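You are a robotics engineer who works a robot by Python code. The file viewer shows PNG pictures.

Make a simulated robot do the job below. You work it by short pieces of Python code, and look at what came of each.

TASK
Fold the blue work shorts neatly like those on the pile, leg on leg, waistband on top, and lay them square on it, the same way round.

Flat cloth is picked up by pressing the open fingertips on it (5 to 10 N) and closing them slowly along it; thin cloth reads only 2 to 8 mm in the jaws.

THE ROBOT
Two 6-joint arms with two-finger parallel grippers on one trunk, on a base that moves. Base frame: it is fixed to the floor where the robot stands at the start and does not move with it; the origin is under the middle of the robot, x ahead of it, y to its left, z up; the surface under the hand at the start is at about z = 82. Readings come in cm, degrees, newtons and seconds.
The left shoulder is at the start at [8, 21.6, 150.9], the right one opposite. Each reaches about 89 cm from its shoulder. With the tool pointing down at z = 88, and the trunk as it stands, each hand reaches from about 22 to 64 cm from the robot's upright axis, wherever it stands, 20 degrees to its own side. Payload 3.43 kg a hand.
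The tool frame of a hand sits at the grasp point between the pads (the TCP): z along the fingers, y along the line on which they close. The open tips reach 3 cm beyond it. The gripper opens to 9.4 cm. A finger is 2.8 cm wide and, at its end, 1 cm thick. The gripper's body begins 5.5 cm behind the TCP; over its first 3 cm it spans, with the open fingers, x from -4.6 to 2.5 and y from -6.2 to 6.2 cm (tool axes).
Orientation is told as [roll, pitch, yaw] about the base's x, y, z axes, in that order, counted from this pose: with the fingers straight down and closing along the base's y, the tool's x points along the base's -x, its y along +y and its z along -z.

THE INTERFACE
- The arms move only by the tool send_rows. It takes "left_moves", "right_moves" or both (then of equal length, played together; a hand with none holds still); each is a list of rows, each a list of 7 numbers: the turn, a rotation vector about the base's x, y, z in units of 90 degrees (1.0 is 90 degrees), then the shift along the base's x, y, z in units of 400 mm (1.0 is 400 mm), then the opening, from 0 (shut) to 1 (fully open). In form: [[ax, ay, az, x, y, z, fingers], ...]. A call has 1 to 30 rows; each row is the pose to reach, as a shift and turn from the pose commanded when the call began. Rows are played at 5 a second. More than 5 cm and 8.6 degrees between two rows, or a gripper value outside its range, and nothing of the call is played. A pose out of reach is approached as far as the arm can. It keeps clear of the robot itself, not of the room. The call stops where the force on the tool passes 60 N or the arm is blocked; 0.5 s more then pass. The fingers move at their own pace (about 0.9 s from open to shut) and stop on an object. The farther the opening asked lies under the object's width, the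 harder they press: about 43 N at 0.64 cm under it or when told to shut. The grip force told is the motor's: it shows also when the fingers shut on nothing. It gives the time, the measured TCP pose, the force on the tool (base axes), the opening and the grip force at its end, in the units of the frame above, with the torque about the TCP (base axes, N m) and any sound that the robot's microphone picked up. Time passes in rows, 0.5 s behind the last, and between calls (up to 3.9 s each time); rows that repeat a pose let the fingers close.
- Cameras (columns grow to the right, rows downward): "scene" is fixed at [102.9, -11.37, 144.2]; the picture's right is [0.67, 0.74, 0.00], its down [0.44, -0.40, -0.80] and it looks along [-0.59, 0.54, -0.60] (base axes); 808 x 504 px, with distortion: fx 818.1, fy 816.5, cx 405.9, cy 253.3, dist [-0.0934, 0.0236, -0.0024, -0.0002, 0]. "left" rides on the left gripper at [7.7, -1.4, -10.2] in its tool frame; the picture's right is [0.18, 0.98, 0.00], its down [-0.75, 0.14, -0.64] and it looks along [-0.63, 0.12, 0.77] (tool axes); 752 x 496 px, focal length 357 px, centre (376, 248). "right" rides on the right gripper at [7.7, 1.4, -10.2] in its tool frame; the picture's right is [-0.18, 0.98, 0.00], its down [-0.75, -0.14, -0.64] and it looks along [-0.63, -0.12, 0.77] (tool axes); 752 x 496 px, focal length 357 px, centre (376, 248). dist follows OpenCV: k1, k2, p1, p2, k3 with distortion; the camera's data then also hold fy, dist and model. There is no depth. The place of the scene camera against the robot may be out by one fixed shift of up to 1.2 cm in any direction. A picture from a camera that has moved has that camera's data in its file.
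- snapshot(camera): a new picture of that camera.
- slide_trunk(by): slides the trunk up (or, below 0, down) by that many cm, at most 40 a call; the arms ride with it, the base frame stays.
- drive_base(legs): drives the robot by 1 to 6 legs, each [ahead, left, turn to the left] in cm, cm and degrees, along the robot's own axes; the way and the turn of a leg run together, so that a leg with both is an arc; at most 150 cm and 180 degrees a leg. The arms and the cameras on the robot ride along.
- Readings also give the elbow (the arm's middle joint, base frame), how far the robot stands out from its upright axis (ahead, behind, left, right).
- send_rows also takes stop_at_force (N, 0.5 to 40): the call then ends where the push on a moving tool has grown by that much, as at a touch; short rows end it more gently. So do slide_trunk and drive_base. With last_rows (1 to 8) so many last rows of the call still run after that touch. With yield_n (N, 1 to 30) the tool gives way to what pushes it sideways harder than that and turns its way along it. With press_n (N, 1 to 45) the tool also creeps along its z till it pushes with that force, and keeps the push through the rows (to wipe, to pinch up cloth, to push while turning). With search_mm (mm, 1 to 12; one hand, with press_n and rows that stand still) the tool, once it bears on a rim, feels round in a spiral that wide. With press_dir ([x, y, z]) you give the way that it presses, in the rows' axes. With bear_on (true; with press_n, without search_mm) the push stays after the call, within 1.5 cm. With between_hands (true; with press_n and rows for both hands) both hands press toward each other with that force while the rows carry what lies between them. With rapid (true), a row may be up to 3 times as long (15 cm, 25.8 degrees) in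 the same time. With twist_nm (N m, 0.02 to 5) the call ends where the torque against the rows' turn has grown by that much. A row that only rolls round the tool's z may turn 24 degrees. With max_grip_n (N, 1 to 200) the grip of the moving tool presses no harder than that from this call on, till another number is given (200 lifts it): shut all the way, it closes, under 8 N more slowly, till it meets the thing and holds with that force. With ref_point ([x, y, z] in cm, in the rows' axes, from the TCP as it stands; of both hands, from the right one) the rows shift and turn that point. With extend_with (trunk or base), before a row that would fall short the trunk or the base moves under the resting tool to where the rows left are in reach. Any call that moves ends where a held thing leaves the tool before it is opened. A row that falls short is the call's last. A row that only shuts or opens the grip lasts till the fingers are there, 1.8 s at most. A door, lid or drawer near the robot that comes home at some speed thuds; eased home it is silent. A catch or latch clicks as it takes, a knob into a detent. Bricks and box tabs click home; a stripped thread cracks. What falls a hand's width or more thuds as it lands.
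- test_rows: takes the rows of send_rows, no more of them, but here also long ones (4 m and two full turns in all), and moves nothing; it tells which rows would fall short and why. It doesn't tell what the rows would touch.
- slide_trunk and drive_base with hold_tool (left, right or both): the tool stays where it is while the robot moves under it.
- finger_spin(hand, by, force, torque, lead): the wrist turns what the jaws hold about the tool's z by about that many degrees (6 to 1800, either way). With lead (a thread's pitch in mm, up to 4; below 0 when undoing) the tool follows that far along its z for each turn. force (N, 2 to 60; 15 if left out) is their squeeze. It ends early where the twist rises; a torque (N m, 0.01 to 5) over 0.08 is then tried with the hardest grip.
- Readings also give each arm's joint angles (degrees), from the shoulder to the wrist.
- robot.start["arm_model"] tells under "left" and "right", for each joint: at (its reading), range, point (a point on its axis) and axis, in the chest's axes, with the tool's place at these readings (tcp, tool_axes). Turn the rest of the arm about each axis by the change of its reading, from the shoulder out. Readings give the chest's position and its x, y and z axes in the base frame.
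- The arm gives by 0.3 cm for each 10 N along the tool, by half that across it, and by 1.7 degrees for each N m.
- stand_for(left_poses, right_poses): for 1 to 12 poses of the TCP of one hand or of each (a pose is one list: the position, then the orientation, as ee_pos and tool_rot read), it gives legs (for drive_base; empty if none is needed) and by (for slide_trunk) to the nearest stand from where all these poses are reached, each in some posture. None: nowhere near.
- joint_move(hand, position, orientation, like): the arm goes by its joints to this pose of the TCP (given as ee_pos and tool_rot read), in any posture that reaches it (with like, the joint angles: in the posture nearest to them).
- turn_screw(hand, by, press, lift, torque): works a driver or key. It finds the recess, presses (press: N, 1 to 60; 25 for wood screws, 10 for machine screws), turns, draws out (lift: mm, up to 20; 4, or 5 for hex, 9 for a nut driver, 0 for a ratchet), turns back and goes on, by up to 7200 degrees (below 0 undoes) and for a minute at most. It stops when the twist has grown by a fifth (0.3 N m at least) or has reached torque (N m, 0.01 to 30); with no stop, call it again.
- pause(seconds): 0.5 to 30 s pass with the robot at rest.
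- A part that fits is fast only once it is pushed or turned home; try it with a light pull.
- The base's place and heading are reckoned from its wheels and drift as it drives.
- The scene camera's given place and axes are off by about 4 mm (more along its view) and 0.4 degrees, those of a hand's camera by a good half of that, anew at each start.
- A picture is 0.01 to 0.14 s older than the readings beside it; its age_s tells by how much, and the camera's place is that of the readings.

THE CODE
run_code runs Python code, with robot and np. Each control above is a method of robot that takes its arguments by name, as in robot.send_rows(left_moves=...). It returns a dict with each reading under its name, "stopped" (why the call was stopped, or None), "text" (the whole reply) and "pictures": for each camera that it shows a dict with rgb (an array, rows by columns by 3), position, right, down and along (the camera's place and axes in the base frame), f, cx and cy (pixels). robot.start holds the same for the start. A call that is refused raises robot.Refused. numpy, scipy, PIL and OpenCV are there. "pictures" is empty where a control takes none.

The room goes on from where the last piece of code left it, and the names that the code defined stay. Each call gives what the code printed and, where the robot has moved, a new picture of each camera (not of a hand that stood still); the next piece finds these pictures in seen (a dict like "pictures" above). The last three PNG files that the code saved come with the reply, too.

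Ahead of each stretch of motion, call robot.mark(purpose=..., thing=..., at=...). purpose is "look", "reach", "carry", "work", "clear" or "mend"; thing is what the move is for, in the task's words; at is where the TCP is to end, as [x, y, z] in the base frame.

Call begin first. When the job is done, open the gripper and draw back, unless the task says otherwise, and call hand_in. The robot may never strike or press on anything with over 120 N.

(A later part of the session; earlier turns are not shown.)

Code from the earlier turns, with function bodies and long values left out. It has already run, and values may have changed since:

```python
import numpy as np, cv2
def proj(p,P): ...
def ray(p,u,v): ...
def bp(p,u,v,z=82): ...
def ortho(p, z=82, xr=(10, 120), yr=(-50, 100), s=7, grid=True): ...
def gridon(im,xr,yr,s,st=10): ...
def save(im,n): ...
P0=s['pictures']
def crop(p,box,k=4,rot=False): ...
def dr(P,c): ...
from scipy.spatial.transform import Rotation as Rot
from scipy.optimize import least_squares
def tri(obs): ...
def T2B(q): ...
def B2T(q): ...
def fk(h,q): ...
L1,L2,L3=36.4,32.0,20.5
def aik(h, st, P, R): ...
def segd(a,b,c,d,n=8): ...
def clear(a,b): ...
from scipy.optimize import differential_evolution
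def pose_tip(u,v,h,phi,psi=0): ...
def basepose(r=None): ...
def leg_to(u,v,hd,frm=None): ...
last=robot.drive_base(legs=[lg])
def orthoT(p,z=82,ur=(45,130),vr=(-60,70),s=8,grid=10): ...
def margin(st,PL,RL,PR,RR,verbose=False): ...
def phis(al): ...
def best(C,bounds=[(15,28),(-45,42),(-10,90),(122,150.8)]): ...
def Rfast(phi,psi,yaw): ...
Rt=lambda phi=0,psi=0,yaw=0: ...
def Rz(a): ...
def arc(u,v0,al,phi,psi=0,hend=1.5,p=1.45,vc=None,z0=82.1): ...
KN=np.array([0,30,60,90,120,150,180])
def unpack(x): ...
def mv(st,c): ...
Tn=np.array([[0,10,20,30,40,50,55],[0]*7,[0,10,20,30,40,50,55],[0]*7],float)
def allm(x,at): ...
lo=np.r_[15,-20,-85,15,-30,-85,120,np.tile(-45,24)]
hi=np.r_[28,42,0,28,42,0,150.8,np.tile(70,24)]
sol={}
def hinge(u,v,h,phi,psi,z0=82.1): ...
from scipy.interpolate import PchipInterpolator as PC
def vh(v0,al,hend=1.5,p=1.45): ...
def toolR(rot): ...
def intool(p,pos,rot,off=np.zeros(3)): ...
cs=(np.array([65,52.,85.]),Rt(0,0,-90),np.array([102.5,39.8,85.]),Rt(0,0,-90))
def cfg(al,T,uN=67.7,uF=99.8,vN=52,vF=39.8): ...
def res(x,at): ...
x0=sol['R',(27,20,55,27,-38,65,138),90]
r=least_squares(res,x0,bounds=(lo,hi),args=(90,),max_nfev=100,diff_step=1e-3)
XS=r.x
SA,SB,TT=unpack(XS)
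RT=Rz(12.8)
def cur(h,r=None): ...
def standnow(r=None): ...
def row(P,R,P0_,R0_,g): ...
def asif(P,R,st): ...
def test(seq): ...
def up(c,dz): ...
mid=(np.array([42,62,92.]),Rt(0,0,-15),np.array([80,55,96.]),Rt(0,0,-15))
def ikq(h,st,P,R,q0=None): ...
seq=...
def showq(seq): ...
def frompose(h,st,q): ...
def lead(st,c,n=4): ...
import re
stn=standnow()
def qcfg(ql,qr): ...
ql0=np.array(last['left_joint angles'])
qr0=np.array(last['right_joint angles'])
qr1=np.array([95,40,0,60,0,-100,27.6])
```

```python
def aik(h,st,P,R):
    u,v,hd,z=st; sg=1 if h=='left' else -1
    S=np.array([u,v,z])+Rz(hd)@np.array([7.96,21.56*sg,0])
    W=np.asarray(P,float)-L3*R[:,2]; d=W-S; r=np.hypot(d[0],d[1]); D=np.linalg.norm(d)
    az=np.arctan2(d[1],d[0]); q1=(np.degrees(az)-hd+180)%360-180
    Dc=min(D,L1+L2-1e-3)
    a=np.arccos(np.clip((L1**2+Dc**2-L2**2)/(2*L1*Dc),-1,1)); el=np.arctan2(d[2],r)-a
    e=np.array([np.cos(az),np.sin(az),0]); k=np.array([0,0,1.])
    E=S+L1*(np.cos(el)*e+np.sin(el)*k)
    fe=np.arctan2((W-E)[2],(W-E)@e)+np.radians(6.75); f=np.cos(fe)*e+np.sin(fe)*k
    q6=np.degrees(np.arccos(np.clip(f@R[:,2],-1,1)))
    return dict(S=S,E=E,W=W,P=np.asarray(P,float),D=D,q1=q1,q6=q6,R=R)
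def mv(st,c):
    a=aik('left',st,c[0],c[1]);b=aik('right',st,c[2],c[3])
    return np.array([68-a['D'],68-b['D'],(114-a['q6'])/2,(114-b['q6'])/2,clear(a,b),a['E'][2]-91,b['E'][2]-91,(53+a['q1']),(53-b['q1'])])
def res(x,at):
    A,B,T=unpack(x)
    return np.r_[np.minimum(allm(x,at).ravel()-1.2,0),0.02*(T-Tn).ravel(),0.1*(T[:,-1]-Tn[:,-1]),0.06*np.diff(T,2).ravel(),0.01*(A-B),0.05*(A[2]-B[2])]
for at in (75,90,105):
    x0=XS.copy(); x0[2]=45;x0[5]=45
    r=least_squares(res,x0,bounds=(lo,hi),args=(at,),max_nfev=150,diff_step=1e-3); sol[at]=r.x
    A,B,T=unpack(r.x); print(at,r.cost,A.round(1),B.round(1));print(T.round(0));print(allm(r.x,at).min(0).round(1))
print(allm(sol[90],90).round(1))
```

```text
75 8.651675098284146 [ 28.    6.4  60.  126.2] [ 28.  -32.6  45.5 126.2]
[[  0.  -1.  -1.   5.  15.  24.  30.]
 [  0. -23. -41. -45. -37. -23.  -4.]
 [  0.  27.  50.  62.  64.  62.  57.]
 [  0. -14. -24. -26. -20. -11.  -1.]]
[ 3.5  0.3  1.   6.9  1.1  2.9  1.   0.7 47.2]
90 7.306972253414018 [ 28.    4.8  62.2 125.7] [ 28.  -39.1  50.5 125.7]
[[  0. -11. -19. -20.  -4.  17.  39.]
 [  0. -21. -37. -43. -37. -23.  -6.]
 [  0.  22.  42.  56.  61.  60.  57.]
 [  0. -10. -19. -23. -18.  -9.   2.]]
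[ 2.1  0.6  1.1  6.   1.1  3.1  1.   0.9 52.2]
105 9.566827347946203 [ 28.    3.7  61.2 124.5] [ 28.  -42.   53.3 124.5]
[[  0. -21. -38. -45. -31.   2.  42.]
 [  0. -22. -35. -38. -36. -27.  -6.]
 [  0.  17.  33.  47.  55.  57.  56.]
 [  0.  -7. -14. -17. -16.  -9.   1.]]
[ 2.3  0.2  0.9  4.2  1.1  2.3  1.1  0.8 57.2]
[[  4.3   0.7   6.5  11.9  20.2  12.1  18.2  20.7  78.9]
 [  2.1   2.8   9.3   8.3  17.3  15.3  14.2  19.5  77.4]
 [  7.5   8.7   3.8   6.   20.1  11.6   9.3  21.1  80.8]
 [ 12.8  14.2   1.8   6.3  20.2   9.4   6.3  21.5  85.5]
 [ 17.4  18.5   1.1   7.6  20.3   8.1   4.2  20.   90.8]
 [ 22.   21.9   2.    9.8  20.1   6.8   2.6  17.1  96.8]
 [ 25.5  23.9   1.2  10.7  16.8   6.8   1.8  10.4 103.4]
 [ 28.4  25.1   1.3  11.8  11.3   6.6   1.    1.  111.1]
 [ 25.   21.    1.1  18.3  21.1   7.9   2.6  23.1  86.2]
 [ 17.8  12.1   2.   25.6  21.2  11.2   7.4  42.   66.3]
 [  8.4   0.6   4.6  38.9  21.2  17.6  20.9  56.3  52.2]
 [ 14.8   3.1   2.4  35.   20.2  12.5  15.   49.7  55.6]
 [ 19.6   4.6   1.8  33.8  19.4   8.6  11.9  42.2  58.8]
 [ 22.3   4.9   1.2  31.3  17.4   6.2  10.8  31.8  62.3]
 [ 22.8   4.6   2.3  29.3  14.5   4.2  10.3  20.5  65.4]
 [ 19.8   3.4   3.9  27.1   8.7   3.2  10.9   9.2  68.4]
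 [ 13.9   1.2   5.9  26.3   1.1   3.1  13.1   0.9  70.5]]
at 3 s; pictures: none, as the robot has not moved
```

```python
def bestend(uF,uN,phN,umax,zmin=120,psN=(-15,10)):
    def c(x): return hinge(uN,*vh(52,180),phN,x[4])+hinge(uF,*vh(39.8,180),x[5],x[6])
    r=differential_evolution(lambda x:-mv(x[:4],c(x)).min(),[(20,umax),(-44,0),(20,70),(zmin,150),psN,(40,60),(-15,10)],maxiter=60,popsize=10,seed=0,tol=1e-3,polish=False)
    print(uF,uN,phN,umax,zmin,'->',r.x.round(1),mv(r.x[:4],c(r.x)).round(1))
for uF,uN in ((99.8,67.7),(98,67)):
    for phN in (20,35,50):
        for umax,zmin in ((28,120),(28,131),(31,131)):
            bestend(uF,uN,phN,umax,zmin)
```

```text
99.8 67.7 20 28 120 -> [ 28.  -43.5  60.2 125.3  -5.6  54.1 -15. ] [11.   6.1  6.  31.   6.2  6.   6.6  6.  74.1]
99.8 67.7 20 28 131 -> [ 28.  -33.4  47.3 131.1 -14.9  51.8 -14.9] [16.9  5.   9.2 31.8  5.   6.2 11.2  5.  66. ]
99.8 67.7 20 31 131 -> [ 30.9 -38.3  53.8 131.1 -12.1  50.2 -15. ] [16.4  6.4  9.  31.7  6.5  6.5 10.1  6.4 67.5]
99.8 67.7 35 28 120 -> [ 28.  -44.   56.9 127.  -13.5  58.2 -14.6] [14.   4.  12.  34.8  4.   4.   9.1  4.  70.4]
99.8 67.7 35 28 131 -> [ 27.9 -41.7  54.7 131.  -14.7  54.8 -14.9] [13.2  2.8 14.2 36.1  2.9  7.  13.3  3.  68.9]
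99.8 67.7 35 31 131 -> [ 31.  -43.1  55.8 131.2 -13.6  55.2 -15. ] [15.   4.2 13.6 36.   4.2  6.3 11.6  4.2 67.1]
99.8 67.7 50 28 120 -> [ 27.9 -43.3  51.2 126.4 -14.9  57.6  -9.3] [14.9  1.8 13.6 33.5  1.8  1.8 11.9  2.  65.5]
99.8 67.7 50 28 131 -> [ 27.9 -39.7  46.  131.1 -14.6  51.2 -15. ] [13.6  1.3 13.6 37.   1.6  5.8 16.3  1.3 59.1]
99.8 67.7 50 31 131 -> [ 31.  -43.8  51.3 131.  -15.   51.7 -14.3] [14.9  2.5 15.9 36.4  2.6  5.2 14.1  2.5 60.7]
98 67 20 28 120 -> [ 28.  -43.1  59.3 126.9  -5.8  57.8 -14.9] [11.6  6.5  6.5 33.   6.5  6.5  6.6  6.5 72.8]
98 67 20 28 131 -> [ 28.  -34.9  48.8 131.  -14.7  54.3 -14.4] [17.1  5.8  9.3 32.4  6.   6.1 10.1  5.9 66. ]
98 67 20 31 131 -> [ 31.  -41.3  57.8 131.  -11.2  52.5 -14.9] [15.1  7.   9.7 32.9  7.   7.   9.3  7.  69.2]
98 67 35 28 120 -> [ 28.  -44.   56.6 128.3 -14.9  59.8 -15. ] [14.5  4.5 13.2 36.   4.5  4.5  9.   4.5 69. ]
98 67 35 28 131 -> [ 28.  -42.6  55.5 131.  -15.   57.  -14.9] [13.7  3.6 14.5 36.5  3.6  6.8 12.   3.7 68.3]
98 67 35 31 131 -> [ 31.  -43.2  55.3 131.  -14.9  57.4 -14.9] [16.2  5.1 13.9 36.5  5.   5.7 10.4  5.1 65.5]
98 67 50 28 120 -> [ 28.  -43.   50.2 127.1 -14.6  58.6  -7. ] [15.4  2.1 13.4 32.8  2.   2.2 11.8  2.3 64.2]
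98 67 50 28 131 -> [ 27.9 -43.8  52.  131.  -14.8  50.9 -14.3] [12.7  1.9 16.4 36.6  1.9  6.1 15.2  2.  62.2]
98 67 50 31 131 -> [ 30.9 -43.9  50.6 131.1 -15.   57.8 -12.8] [15.5  2.9 15.8 37.6  2.9  5.1 12.8  3.2 60.1]
at 3 s; pictures: none, as the robot has not moved
```

```python
UN,UF=67.5,98.7
cs=(np.array([UN-2.7,52.,85.]),Rt(0,0,-90),np.array([UF+2.7,39.8,85.]),Rt(0,0,-90))
def cfg(al,T,vN=52,vF=39.8):
    t=[np.interp(al,KN,r) for r in T]
    return hinge(UN,*vh(vN,al),t[0],t[1])+hinge(UF,*vh(vF,al),t[2],t[3])
Tn=np.array([[0,5,10,18,26,34,42],[0,-10,-20,-25,-22,-16,-12],[0,10,20,30,40,48,54],[0,-3,-6,-8,-10,-10,-10]],float)
lo[6]=130
for at in (60,75,90):
    x0=sol[90].copy(); x0[6]=131
    r=least_squares(res,x0,bounds=(lo,hi),args=(at,),max_nfev=200,diff_step=1e-3); sol[at]=r.x
    A,B,T=unpack(r.x); print(at,r.cost,A.round(1),B.round(1));print(T.round(0));print(allm(r.x,at).min(0).round(1))
```

```text
60 6.291076518500249 [ 28.   15.6  45.7 130. ] [ 28.  -23.1  36.4 130. ]
[[  0.   5.  11.  17.  20.  21.  19.]
 [  0. -22. -37. -42. -37. -25.  -8.]
 [  0.  29.  52.  60.  61.  58.  54.]
 [  0. -17. -29. -30. -25. -18. -10.]]
[10.7  0.3  1.1  9.2  2.1  4.4  3.9  0.7 38.5]
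75 4.196807918286084 [ 28.   10.1  54.7 130. ] [ 28.  -30.5  43.9 130. ]
[[  0.  -3.  -4.  -0.   8.  17.  26.]
 [  0. -21. -37. -42. -37. -26. -12.]
 [  0.  25.  46.  58.  60.  58.  55.]
 [  0. -14. -25. -28. -25. -18. -10.]]
[ 5.7  0.6  1.1  8.6  2.3  5.   4.   0.8 44.9]
90 3.4843689303779386 [ 28.    7.6  59.  130. ] [ 28.  -37.3  50.9 130. ]
[[  0. -12. -21. -23. -10.  11.  34.]
 [  0. -18. -32. -39. -35. -26. -14.]
 [  0.  19.  36.  49.  55.  55.  55.]
 [  0. -10. -18. -23. -22. -17. -10.]]
[ 3.2  0.8  1.1  7.7  2.1  5.5  4.5  1.  51.7]
at 3 s; pictures: none, as the robot has not moved
```

```python
XS=sol[90]; SA,SB,TT=unpack(XS)
b=standnow(); print(b)
lg=leg_to(27.8,7.8,59,frm=b[:3]); print(lg)
robot.mark(purpose='reach',thing='blue work shorts, left leg',at=[float(a) for a in T2B([64.8,52,85])])
last=robot.drive_base(legs=[lg]); print(last['text']); print(standnow())
```

```text
[ 19.65422876 -23.58035182  -0.46073781 150.84      ]
[23.49, 24.47, 59.46]
clock: 6.5
left_ee_pos: [-7.08, 67.99, 106.28]
left_tool_rot: [0.1, 0.1, 72.3]
left_force: [-1.9, -0.3, 0.5]
left_moment: [-0.02, -0.14, -0.03]
left_opening: 9.39
left_gripper_force: 0.0
left_joint angles: [37.3, 14.7, 0.0, 100.1, -0.1, -114.9, -37.2]
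left_elbow: [2.9, 39.41, 116.8]
right_ee_pos: [38.73, 69.77, 113.53]
right_tool_rot: [0.0, 0.0, 72.2]
right_force: [2.0, 0.7, -0.8]
right_moment: [-0.12, 0.16, -0.08]
right_opening: 9.39
right_gripper_force: 0.0
right_joint angles: [-27.7, 39.3, 0.0, 73.5, 0.0, -112.8, 27.6]
right_elbow: [43.8, 39.6, 125.2]
trunk travel left (down, up): [-84.0, 0.0]
robot x, y, heading: [25.11, 13.17, 72.2]
stands out: [63.0, 38.0, 54.0, 36.0]
chest position: [25.4, 13.04, 150.84]
chest axes: [[0.3067, 0.9518, 0.0003], [-0.9518, 0.3067, 0.0013], [0.0012, -0.0007, 1.0]]
[ 27.65778601   7.08861574  59.33942117 150.84      ]
at 7 s; pictures: scene, right, left
```

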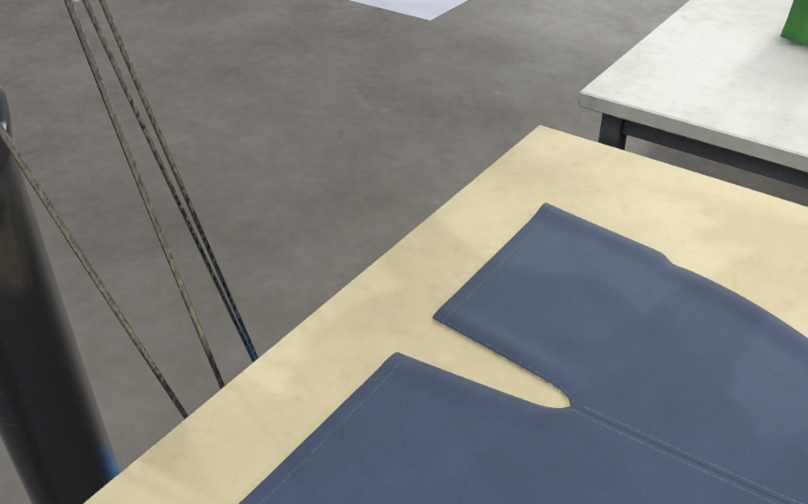

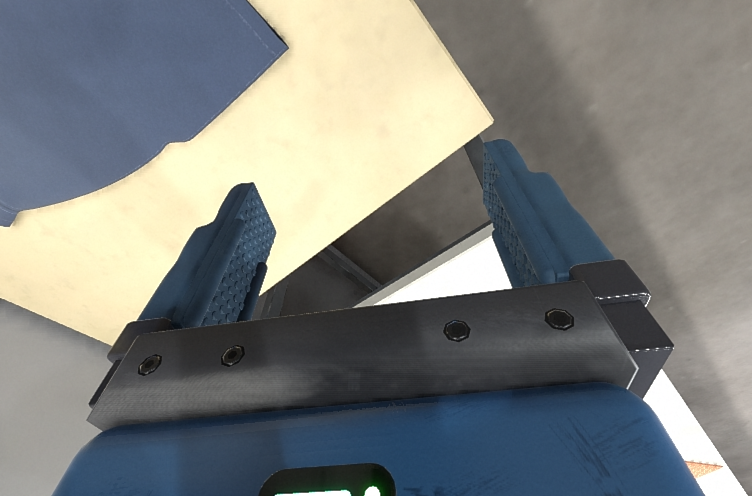

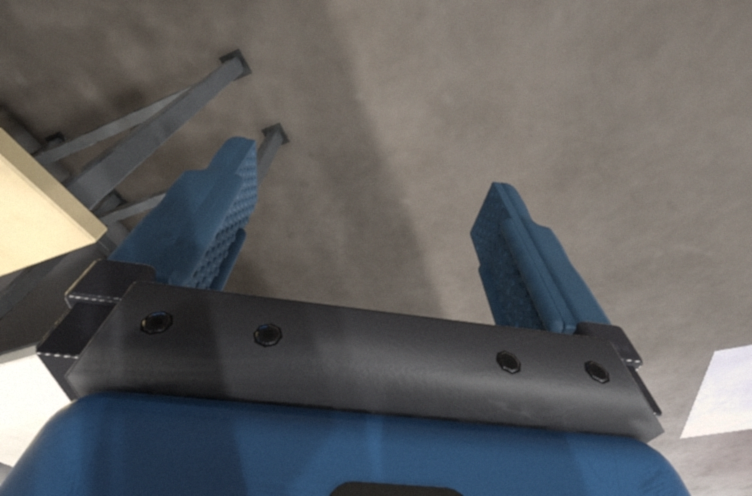

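```python
P2=dict(seen)
print('leg foot',B2T(bp(P2['left'],235,64,0)).round(1),'table corner',B2T(bp(P2['right'],494,122,82)).round(1),B2T(bp(P2['left'],108,228,82)).round(1))
for n,uv in [('hemLo',(289.5,48)),('notch',(168,143.5)),('waist',(10,226)),('band',(17,213))]: print(n,B2T(bp(P2['right'],*uv,82.1)).round(1))
save(orthoT(P2['right'],ur=(45,120),vr=(20,80),s=13,grid=5),'c1.png')
save(orthoT(P2['scene'],ur=(45,120),vr=(-10,80),s=10,grid=5),'c2.png')
```

```text
leg foot [53.8 71.   0. ] table corner [48.  74.5 82. ] [44.7 73.8 82. ]
hemLo [60.1 53.7 82.1]
notch [79.2 50.6 82.1]
waist [108.1  41.9  82.1]
band [104.7  41.9  82.1]
at 7 s; pictures: c1.png, c2.png
```

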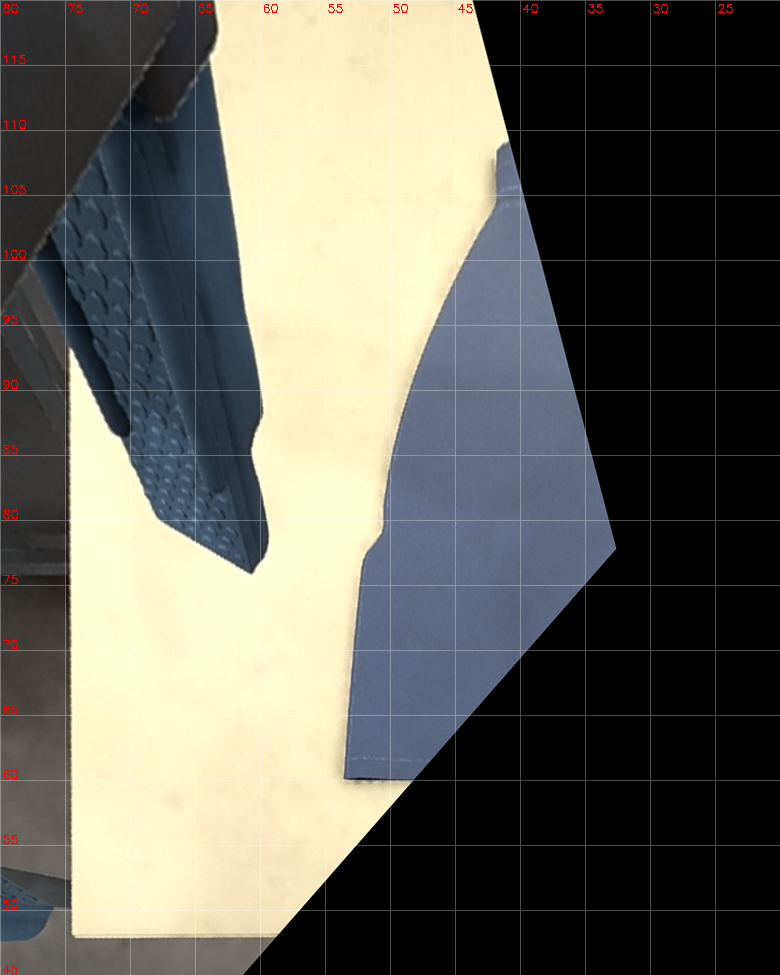

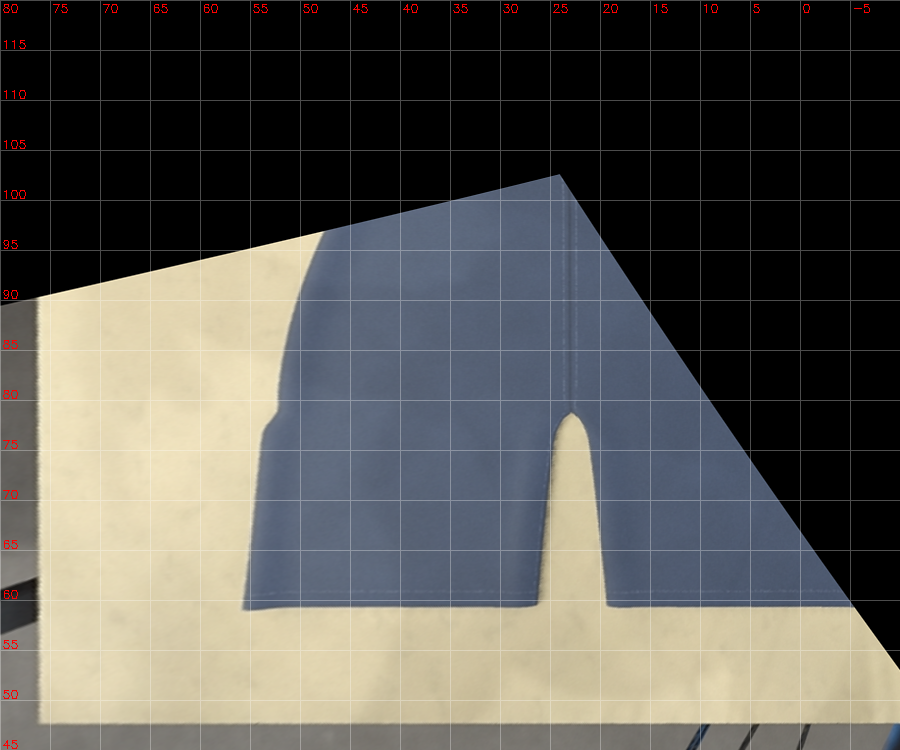

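```python
VC=21.5; OP=0.66; ZT=130.0
cmd={h:cur(h) for h in ('left','right')}
def rows_for(h,poses,g,ref=None):
    P0_,R0_=ref or cur(h); g=np.broadcast_to(g,(len(poses),))
    return [row(P,R,P0_,R0_,gi) for (P,R),gi in zip(poses,g)]
def chk(rows):
    a=np.vstack([np.zeros(7),rows]); d=np.linalg.norm(np.diff(a[:,3:6],axis=0),axis=1)*40
    r=Rot.from_rotvec(a[:,:3]*np.pi/2); t=np.degrees((r[1:]*r[:-1].inv()).magnitude()); return round(d.max(),1),round(t.max(),1)
def ease(n,k=0.25):
    t=np.linspace(0,1,201); v=np.minimum(1,np.minimum(t,1-t)/k+0.12); c=np.cumsum(v); c=(c-c[0])/(c[-1]-c[0]); return np.interp(np.arange(1,n+1)/n,t,c)
st=standnow(); stA=np.r_[st[:3],ZT]
goal={'left':(np.array([65.2,51.9,90.]),Rt(0,0,-90)),'right':(np.array([101.6,40.4,90.]),Rt(0,0,-90))}
n=26; mvs={}
for h in goal:
    q1,e=ikq(h,stA,*goal[h]); q0=np.array(last[h+'_joint angles']); print(h,q1.round(0),e)
    ps=[frompose(h,st,q0+(q1-q0)*f) for f in ease(n)]
    mvs[h+'_moves']=rows_for(h,ps,1+(OP-1)*ease(n)); print(chk(mvs[h+'_moves']),np.array([p[0] for p in ps[::5]]).round(0).tolist())
print(robot.test_rows(**mvs)['text'])
```

```text
left [ -32.   42.    0.   64.    0. -106. -117.] 4.5194662748067154e-14
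(np.float64(3.3), np.float64(7.1)) [[9.0, 68.0, 106.0], [17.0, 71.0, 107.0], [32.0, 72.0, 107.0], [46.0, 67.0, 108.0], [60.0, 58.0, 110.0], [65.0, 52.0, 111.0]]
right [ 23.  54.   0.  40.  -0. -94. 126.] 1.9298752818031062e-08
(np.float64(2.7), np.float64(7.1)) [[54.0, 59.0, 114.0], [62.0, 60.0, 113.0], [74.0, 58.0, 112.0], [86.0, 53.0, 112.0], [97.0, 45.0, 111.0], [102.0, 40.0, 111.0]]
every row is in reach
at 7 s; pictures: scene
```

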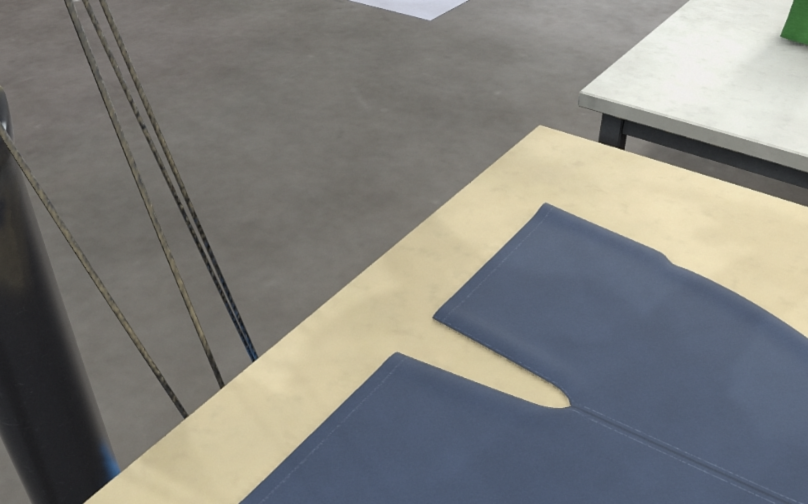

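```python
robot.mark(purpose='reach',thing='blue work shorts, hem and waist corners of the left leg',at=[float(a) for a in T2B([65.2,51.9,85])])
last=robot.send_rows(**mvs); P3=dict(last['pictures']); print(last['stopped'],cur('left')[0].round(1),cur('right')[0].round(1),standnow().round(1))
if last['stopped'] is None:
    last=robot.slide_trunk(by=ZT-standnow()[3]); print(last['text']); print(cur('left')[0].round(1),cur('right')[0].round(1),standnow().round(1))
for k in ('left','right'): save(orthoT(P3[k],ur=(45,120),vr=(-15,70),s=10,grid=5),f'o_{k}.png')
```

```text
None [ 65.2  52.1 110.7] [101.5  40.5 110.8] [ 27.5   7.3  59.3 150.8]
clock: 15.2
left_ee_pos: [51.96, 65.17, 89.98]
left_tool_rot: [-0.2, 0.1, -77.2]
left_force: [-1.2, -0.4, 0.1]
left_moment: [0.14, -0.05, -0.06]
left_opening: 6.3
left_gripper_force: 0.0
left_joint angles: [-32.0, 42.1, 0.0, 63.2, -0.2, -105.5, -117.4]
left_elbow: [27.9, 44.8, 105.7]
right_ee_pos: [90.02, 61.98, 90.06]
right_tool_rot: [-0.1, 0.0, -77.2]
right_force: [0.6, 0.3, -0.5]
right_moment: [0.06, 0.11, 0.02]
right_opening: 6.3
right_gripper_force: 0.0
right_joint angles: [23.3, 54.4, 0.0, 39.8, 0.0, -94.2, 126.1]
right_elbow: [69.0, 37.9, 112.0]
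trunk travel left (down, up): [-63.2, 20.8]
robot x, y, heading: [25.09, 13.19, 72.2]
stands out: [76.0, 38.0, 37.0, 52.0]
chest position: [25.23, 13.15, 130.05]
chest axes: [[0.3069, 0.9517, -0.0001], [-0.9517, 0.3069, 0.0001], [0.0001, 0.0, 1.0]]
[65.1 52.  90. ] [101.5  40.5  90.1] [ 27.5   7.2  59.3 130. ]
Traceback (most recent call last):
  File "code23", line 6, in <module>
    for k in ('left','right'): save(orthoT(P3[k],ur=(45,120),vr=(-15,70),s=10,grid=5),f'o_{k}.png')
                                           ~~^^^
KeyError: 'left'
at 15 s; pictures: scene, right, left
```

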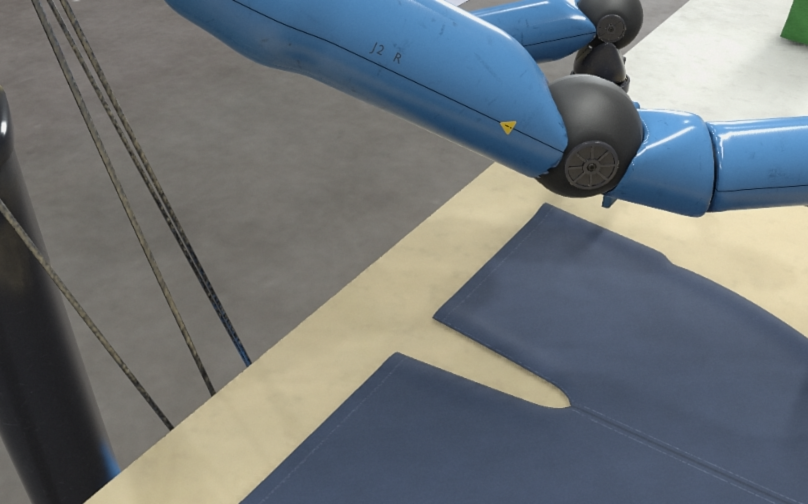

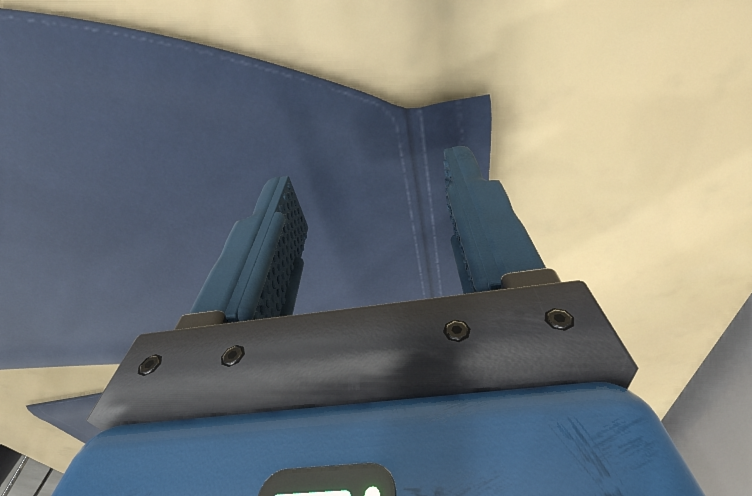

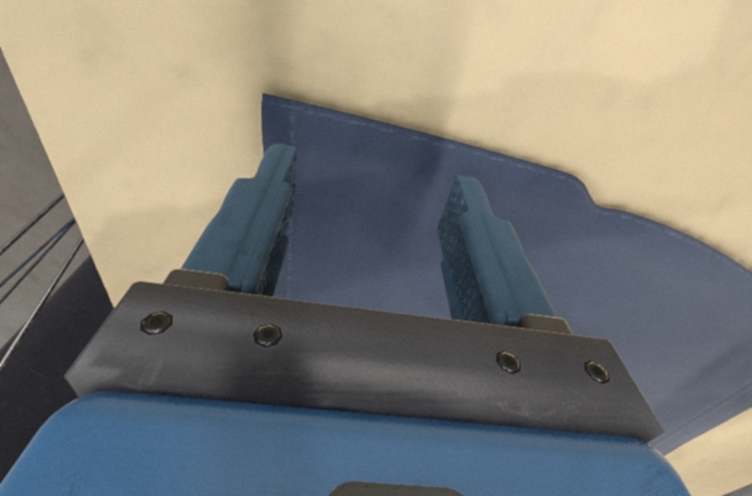

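```python
P4=dict(seen)
def foot(im,ur,vr,s_,c,op,col=(255,255,0)):
    for sg in (-1,1):
        u0=c[0]+sg*op/2;u1=u0+sg*1
        cv2.rectangle(im,(int((vr[1]-c[1]-1.2)*s_),int((ur[1]-u0)*s_)),(int((vr[1]-c[1]+1.2)*s_),int((ur[1]-u1)*s_)),col,1)
    return im
ur,vr=(55,85),(35,62); save(foot(orthoT(P4['left'],82.1,ur,vr,25,5),ur,vr,25,(65.2,51.9),6.3),'c1.png')
ur,vr=(85,115),(25,52); save(foot(orthoT(P4['right'],82.1,ur,vr,25,5),ur,vr,25,(101.6,40.4),6.3),'c2.png')
print(B2T(tri([(P4['left'],(262.5,93.5)),(P2['right'],(289.5,48))])[0]), B2T(tri([(P4['left'],(595,206)),(P2['right'],(168,143.5))])[0]))
print(B2T(tri([(P4['right'],(490,94.5)),(P2['right'],(10,226))])[0]),B2T(tri([(P4['right'],(411,108.5)),(P2['right'],(17,213))])[0]))
```

```text
[59.68206893 53.75463463 83.20836619] [78.89232011 50.64327888 82.3219564 ]
[107.32530199  42.06582457  82.62950764] [103.57653966  42.14400964  82.93249634]
at 15 s; pictures: c1.png, c2.png
```

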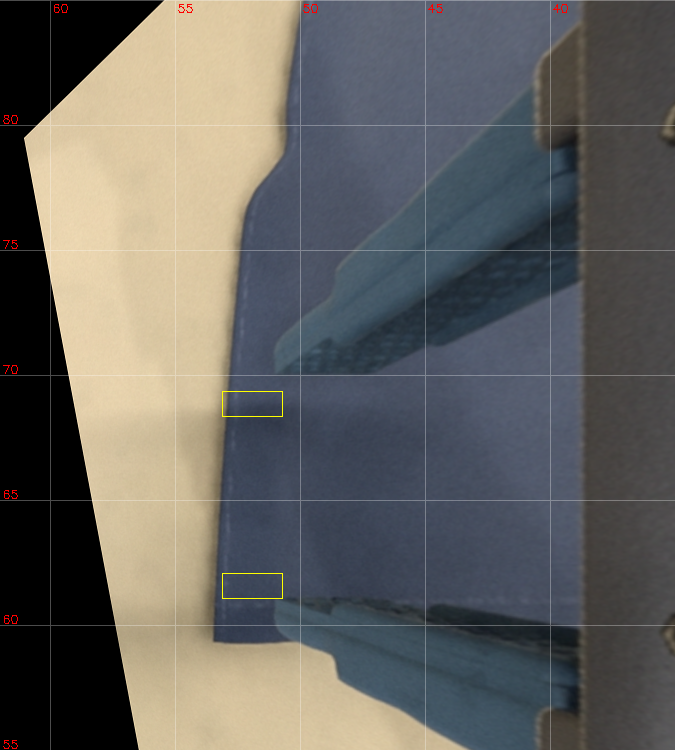

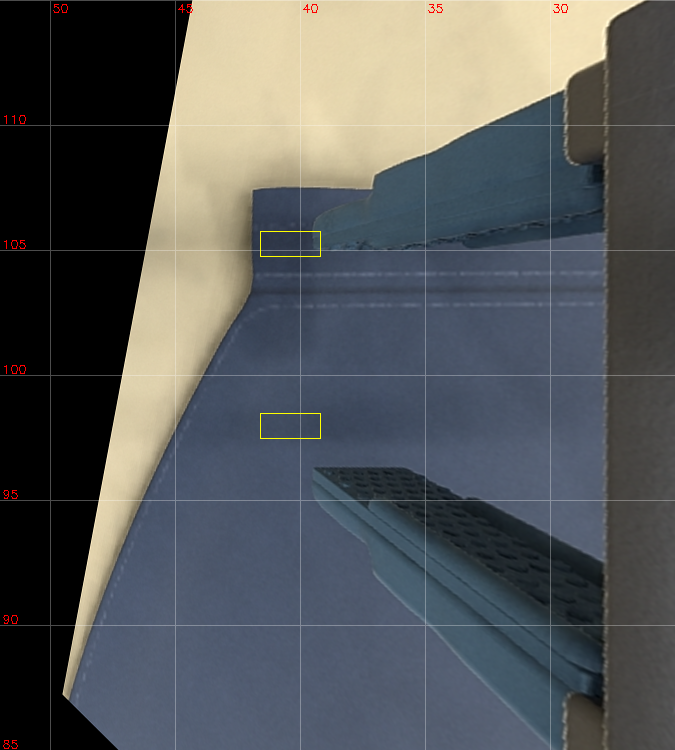

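```python
Rg=Rt(0,0,-90)
G={'left':np.array([64.9,51.5,85.9]),'right':np.array([101.4,40.4,85.9])}
def line(h,P,R,n,ref=None):
    P0_,R0_=ref or cur(h); rv=Rot.from_matrix(R@R0_.T).as_rotvec()
    return [(P0_+(np.asarray(P)-P0_)*f,Rot.from_rotvec(rv*f).as_matrix()@R0_) for f in ease(n)]
def brief(r):
    print('t',r['clock'],'stopped',r['stopped'])
    for h in ('left','right'): print(h,cur(h,r)[0].round(2),r[h+'_tool_rot'],'F',r[h+'_force'],'open',r[h+'_opening'],'grip',r[h+'_gripper_force'])
robot.mark(purpose='reach',thing='blue work shorts, hem and waist corners of the left leg',at=[float(a) for a in T2B([68,51.5,85])])
last=robot.send_rows(**{h+'_moves':rows_for(h,line(h,G[h],Rg,5),OP) for h in G}); brief(last)
def pinch_rows(d,op=OP,hold=8,n=12):
    out=[[0,0,0,0,0,0,op]]*hold; d=T2B(np.array(d,float))/40
    gs=list(np.linspace(op,0.13,n)[1:])+[0,0,0,0]
    for i,g in enumerate(gs):
        f=min(1,i/(n+1)); out.append([0,0,0]+[float(a) for a in d*f]+[float(g)])
    return out
last=robot.send_rows(left_moves=pinch_rows([2.9,0,0]),right_moves=pinch_rows([-2.9,0,0]),press_n=7); print(last['text']); brief(last)
```

```text
t 16.6 stopped None
left [64.89 51.47 85.85] [0.1, -0.1, -77.2] F [-0.5, -0.2, -0.7] open 6.3 grip 0.0
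right [101.35  40.39  85.8 ] [-0.1, 0.0, -77.2] F [2.0, -0.3, -0.2] open 6.3 grip 0.1
clock: 22.8
left_ee_pos: [54.68, 65.17, 85.27]
left_tool_rot: [0.1, 0.0, -77.3]
left_force: [-1.8, -1.4, 5.2]
left_moment: [0.01, -0.11, -0.1]
left_opening: 0.45
left_gripper_force: 11.8
left_joint angles: [-33.6, 46.6, 0.0, 46.2, 0.1, -92.8, -115.9]
left_elbow: [29.7, 45.4, 107.9]
right_ee_pos: [87.2, 61.24, 85.31]
right_tool_rot: [0.7, 0.1, -77.1]
right_force: [3.7, 1.6, 8.0]
right_moment: [-0.17, -0.01, -0.13]
right_opening: 0.9
right_gripper_force: 40.0
right_joint angles: [21.6, 47.3, 0.0, 44.9, -0.4, -91.6, 127.6]
right_elbow: [66.7, 36.6, 108.2]
left joints allow a turn about the tool's z of: [50.0, -280.0]
right joints allow a turn about the tool's z of: [40.0, -300.0]
trunk travel left (down, up): [-63.2, 20.8]
robot x, y, heading: [25.09, 13.19, 72.2]
stands out: [75.0, 38.0, 37.0, 50.0]
chest position: [25.13, 13.04, 130.05]
chest axes: [[0.3069, 0.9517, 0.0011], [-0.9517, 0.3069, -0.0004], [-0.0008, -0.0009, 1.0]]
t 22.8 stopped None
left [67.76 51.44 85.27] [0.1, 0.0, -77.3] F [-1.8, -1.4, 5.2] open 0.45 grip 11.8
right [98.6  40.4  85.31] [0.7, 0.1, -77.1] F [3.7, 1.6, 8.0] open 0.9 grip 40.0
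at 23 s; pictures: scene, right, left
```

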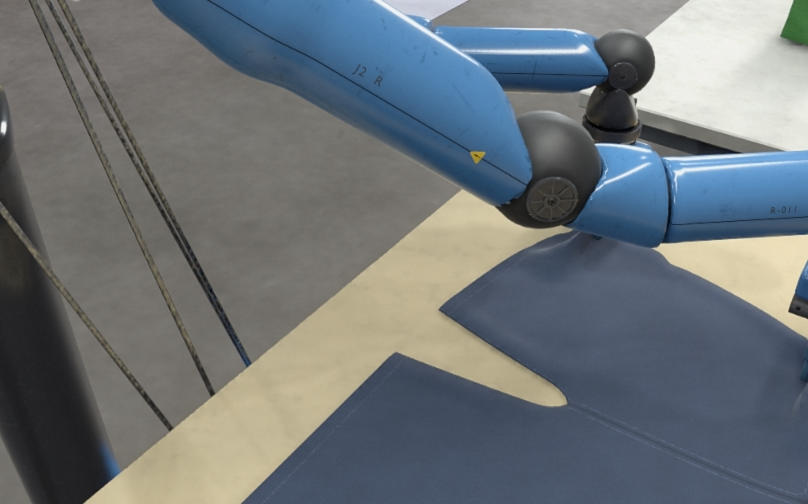

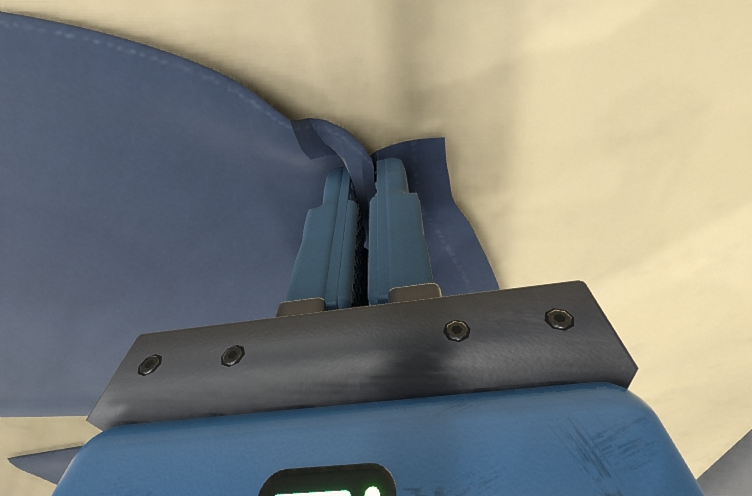

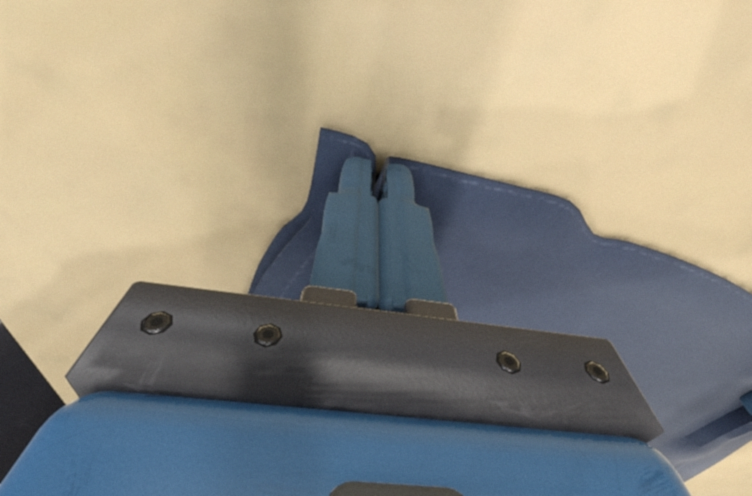

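```python
stA=standnow(); print(stA)
UN,UF=67.8,98.6; VN,VF=51.45,40.4
def cfg(al,T):
    t=[np.interp(al,KN,r) for r in T]
    return hinge(UN,*vh(VN,al),t[0],t[1],82.3)+hinge(UF,*vh(VF,al),t[2],t[3],82.3)
cs=cfg(0,Tn)
def full(y): return np.r_[stA[:3],y[:3],stA[3],y[3:]]
def res2(y,at):
    x=full(y); A,B,T=unpack(x)
    return np.r_[np.minimum(allm(x,at).ravel()-1.2,0),0.02*(T-Tn).ravel(),0.12*(T[:,-1]-Tn[:,-1]),0.06*np.diff(T,2).ravel(),0.01*(A-B),0.03*(A[2]-B[2])]
idx=[3,4,5]+list(range(7,31)); lo[4]=-38.5
for at in (75,90):
    r=least_squares(res2,XS[idx],bounds=(lo[idx],hi[idx]),args=(at,),max_nfev=200,diff_step=1e-3); sol[at]=full(r.x)
    A,B,T=unpack(sol[at]); print(at,r.cost,A.round(1),B.round(1));print(T.round(0));print(allm(sol[at],at).min(0).round(1))
    seq=[(A,cfg(a,T)) for a in range(15,at+1,15)]+[(A+(B-A)*f,cfg(at,T)) for f in (.2,.4,.6,.8)]+[(B,cfg(a,T)) for a in list(range(at,166,15))+[172,180]]
    print(test(seq))
```

```text
[ 27.39449568   7.14843383  59.32675651 130.05      ]
75 4.26877757168782 [ 27.4   7.1  59.3 130. ] [ 28.  -30.   40.4 130. ]
[[  0.  -3.  -4.   1.  10.  20.  29.]
 [  0. -19. -35. -42. -38. -26. -11.]
 [  0.  26.  48.  60.  62.  59.  54.]
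 [  0. -14. -26. -29. -26. -19. -10.]]
[ 2.4  0.5  1.2  9.1  1.4  4.7  4.1  0.8 41.3]
every row is in reach
90 3.3588176558267167 [ 27.4   7.1  59.3 130. ] [ 28.  -37.3  48.6 130. ]
[[  0. -13. -22. -24. -10.  12.  36.]
 [  0. -17. -30. -38. -35. -25. -13.]
 [  0.  19.  37.  50.  55.  56.  54.]
 [  0. -10. -18. -23. -22. -17. -10.]]
[ 2.4  0.9  1.1  7.7  1.5  5.5  4.9  1.  49.4]
every row is in reach
at 23 s; pictures: scene
```

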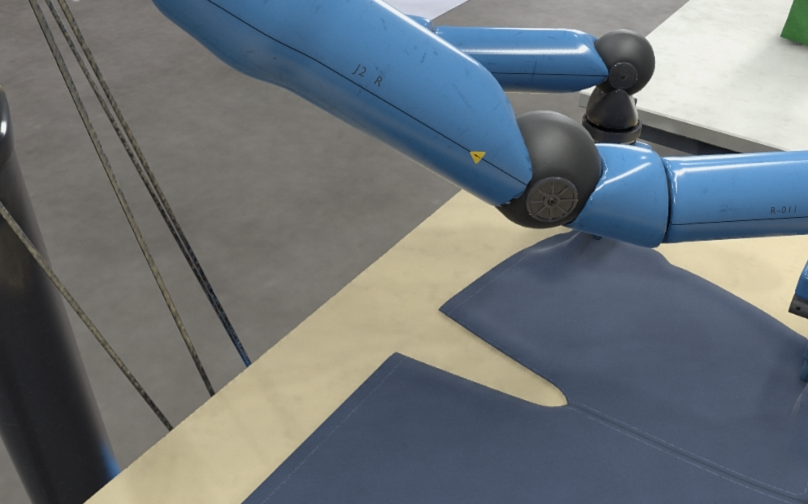

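```python
SA,SB,TT=unpack(sol[90])
TI=PC(KN,TT.T)
def cfgs(al):
    t=TI(al); return hinge(UN,*vh(VN,al),t[0],t[1],82.3)+hinge(UF,*vh(VF,al),t[2],t[3],82.3)
cc=[cfgs(a) for a in 90*ease(18)]
mvs={'left_moves':rows_for('left',[c[:2] for c in cc],0),'right_moves':rows_for('right',[c[2:] for c in cc],0)}
print([chk(m) for m in mvs.values()])
robot.mark(purpose='work',thing='blue work shorts, fold leg on leg',at=[float(a) for a in T2B(cfgs(180)[0])])
last=robot.send_rows(**mvs); brief(last); print(standnow())
```

```text
[(np.float64(2.9), np.float64(4.3)), (np.float64(1.9), np.float64(4.4))]
t 26.8 stopped None
left [ 66.03  23.61 110.75] [37.8, -24.3, -77.0] F [-3.6, -1.3, 0.7] open 0.45 grip 10.9
right [ 97.3   20.19 100.69] [22.7, 49.9, -77.4] F [0.6, 0.6, -2.1] open 0.85 grip 38.3
[ 27.5598179    7.24418646  59.32675651 130.05      ]
at 27 s; pictures: scene, right, left
```

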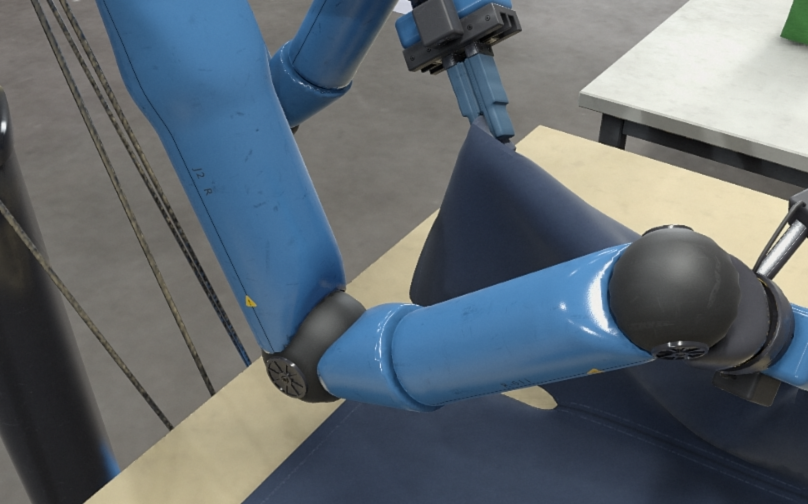

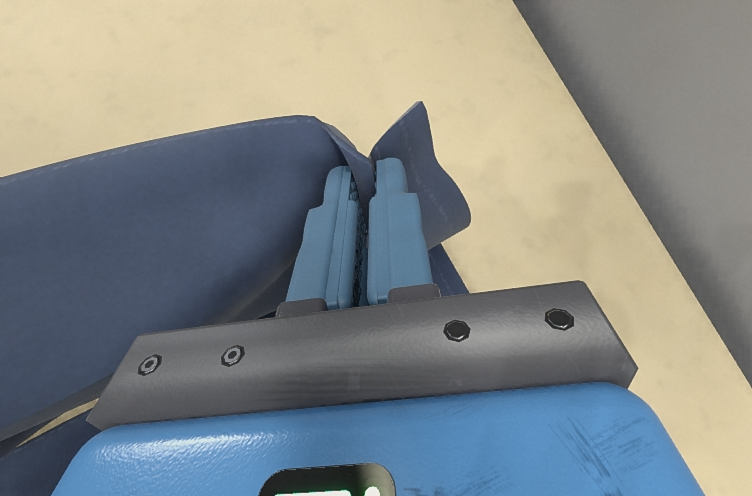

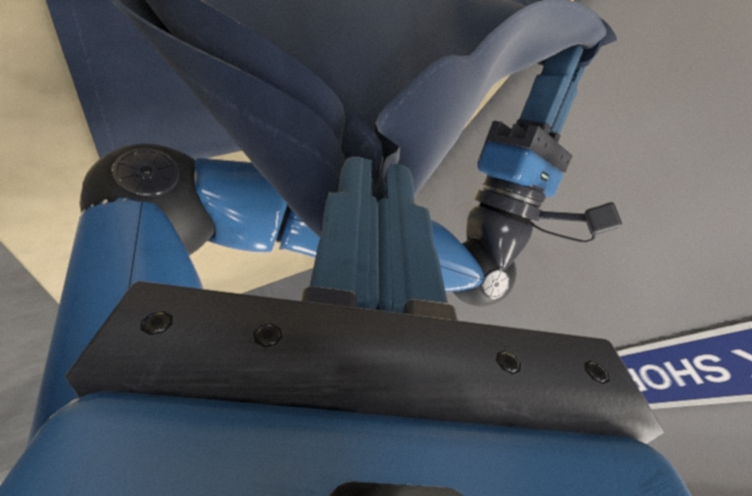

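```python
P5=dict(seen)
b=basepose(); lg=leg_to(27.9,-37.3,48.6,frm=b); print(b,lg)
last=robot.drive_base(legs=[lg],hold_tool='both'); print(last['text']); brief(last); print(standnow())
```

```text
[27.38872198  7.30356818 59.4       ] [-35.84, -26.67, -10.8]
clock: 38.9
left_ee_pos: [59.09, 39.97, 110.74]
left_tool_rot: [37.9, -24.6, -76.5]
left_force: [-3.0, 2.6, 2.1]
left_moment: [0.25, -0.08, -0.18]
left_opening: 0.45
left_gripper_force: 11.4
left_joint angles: [4.1, 53.0, 0.0, 70.2, 46.1, -107.5, -113.4]
left_elbow: [33.7, 17.4, 111.2]
right_ee_pos: [90.27, 44.06, 100.67]
right_tool_rot: [22.4, 49.9, -76.9]
right_force: [0.4, 0.5, -1.4]
right_moment: [0.28, -0.22, 0.21]
right_opening: 0.85
right_gripper_force: 38.4
right_joint angles: [-3.7, 59.7, 0.0, 33.3, 11.0, -40.3, 148.5]
right_elbow: [72.9, -1.0, 115.0]
trunk travel left (down, up): [-63.2, 20.8]
robot x, y, heading: [36.48, -28.35, 62.6]
stands out: [93.0, 38.0, 38.0, 36.0]
chest position: [36.62, -28.28, 130.05]
chest axes: [[0.4656, 0.885, -0.0004], [-0.885, 0.4656, 0.0002], [0.0004, 0.0003, 1.0]]
t 38.9 stopped None
left [ 66.48  25.89 110.74] [37.9, -24.6, -76.5] F [-3.0, 2.6, 2.1] open 0.45 grip 11.4
right [ 97.79  22.97 100.67] [22.4, 49.9, -76.9] F [0.4, 0.5, -1.4] open 0.85 grip 38.4
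[ 29.44457784 -35.69032972  49.45106607 130.05      ]
at 39 s; pictures: scene, right, left
```

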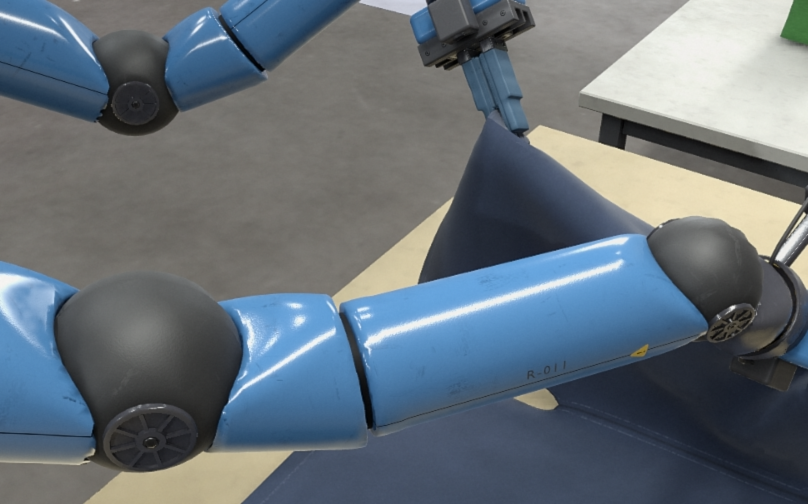

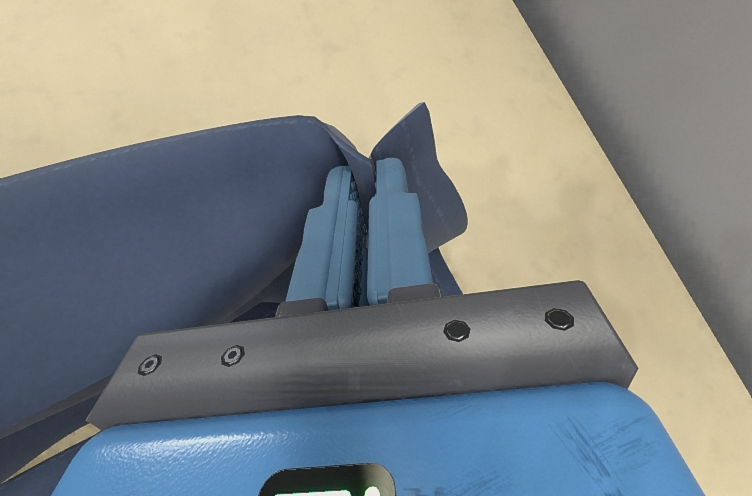

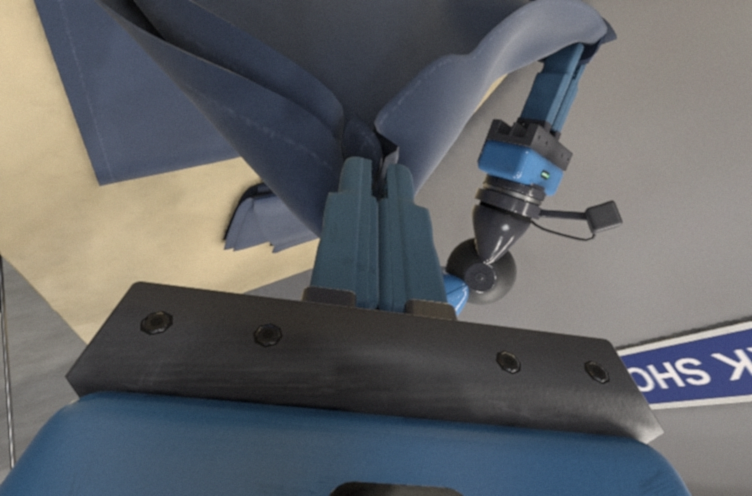

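```python
P6=dict(seen)
print(proj(P6['scene'],T2B(np.array([[66.03,23.61,110.75],[66.48,25.89,110.74]]))))
a=cv2.cvtColor(P5['scene']['rgb'],cv2.COLOR_RGB2GRAY); b_=cv2.cvtColor(P6['scene']['rgb'],cv2.COLOR_RGB2GRAY)
tpl=a[60:135,452:512]; m=cv2.matchTemplate(b_[30:170,420:560],tpl,cv2.TM_CCOEFF_NORMED); _,mx,_,loc=cv2.minMaxLoc(m); print(mx,loc[0]+420-452,loc[1]+30-60)
for uv in [(100,185),(36,0),(241,157)]: print(B2T(bp(P6['left'],*uv,82.3)).round(1))
print('scene crotch',B2T(bp(P6['scene'],557,405,82.3)).round(1),B2T(bp(P0['scene'],570,405,82.3)).round(1))
save(orthoT(P6['scene'],82.3,ur=(45,120),vr=(-10,80),s=10,grid=5),'c2.png')
save(orthoT(P6['left'],82.3,ur=(45,120),vr=(-45,40),s=10,grid=5),'c1.png')
```

```text
[[482.05900753 116.86879445]
 [499.15963707 108.8123598 ]]
0.9600704312324524 15 -6
[60.3 -9.2 82.3]
[59.9 13.4 82.3]
[77.4 -7.3 82.3]
scene crotch [77.8 21.9 82.3] [78.9 22.7 82.3]
at 39 s; pictures: c2.png, c1.png
```

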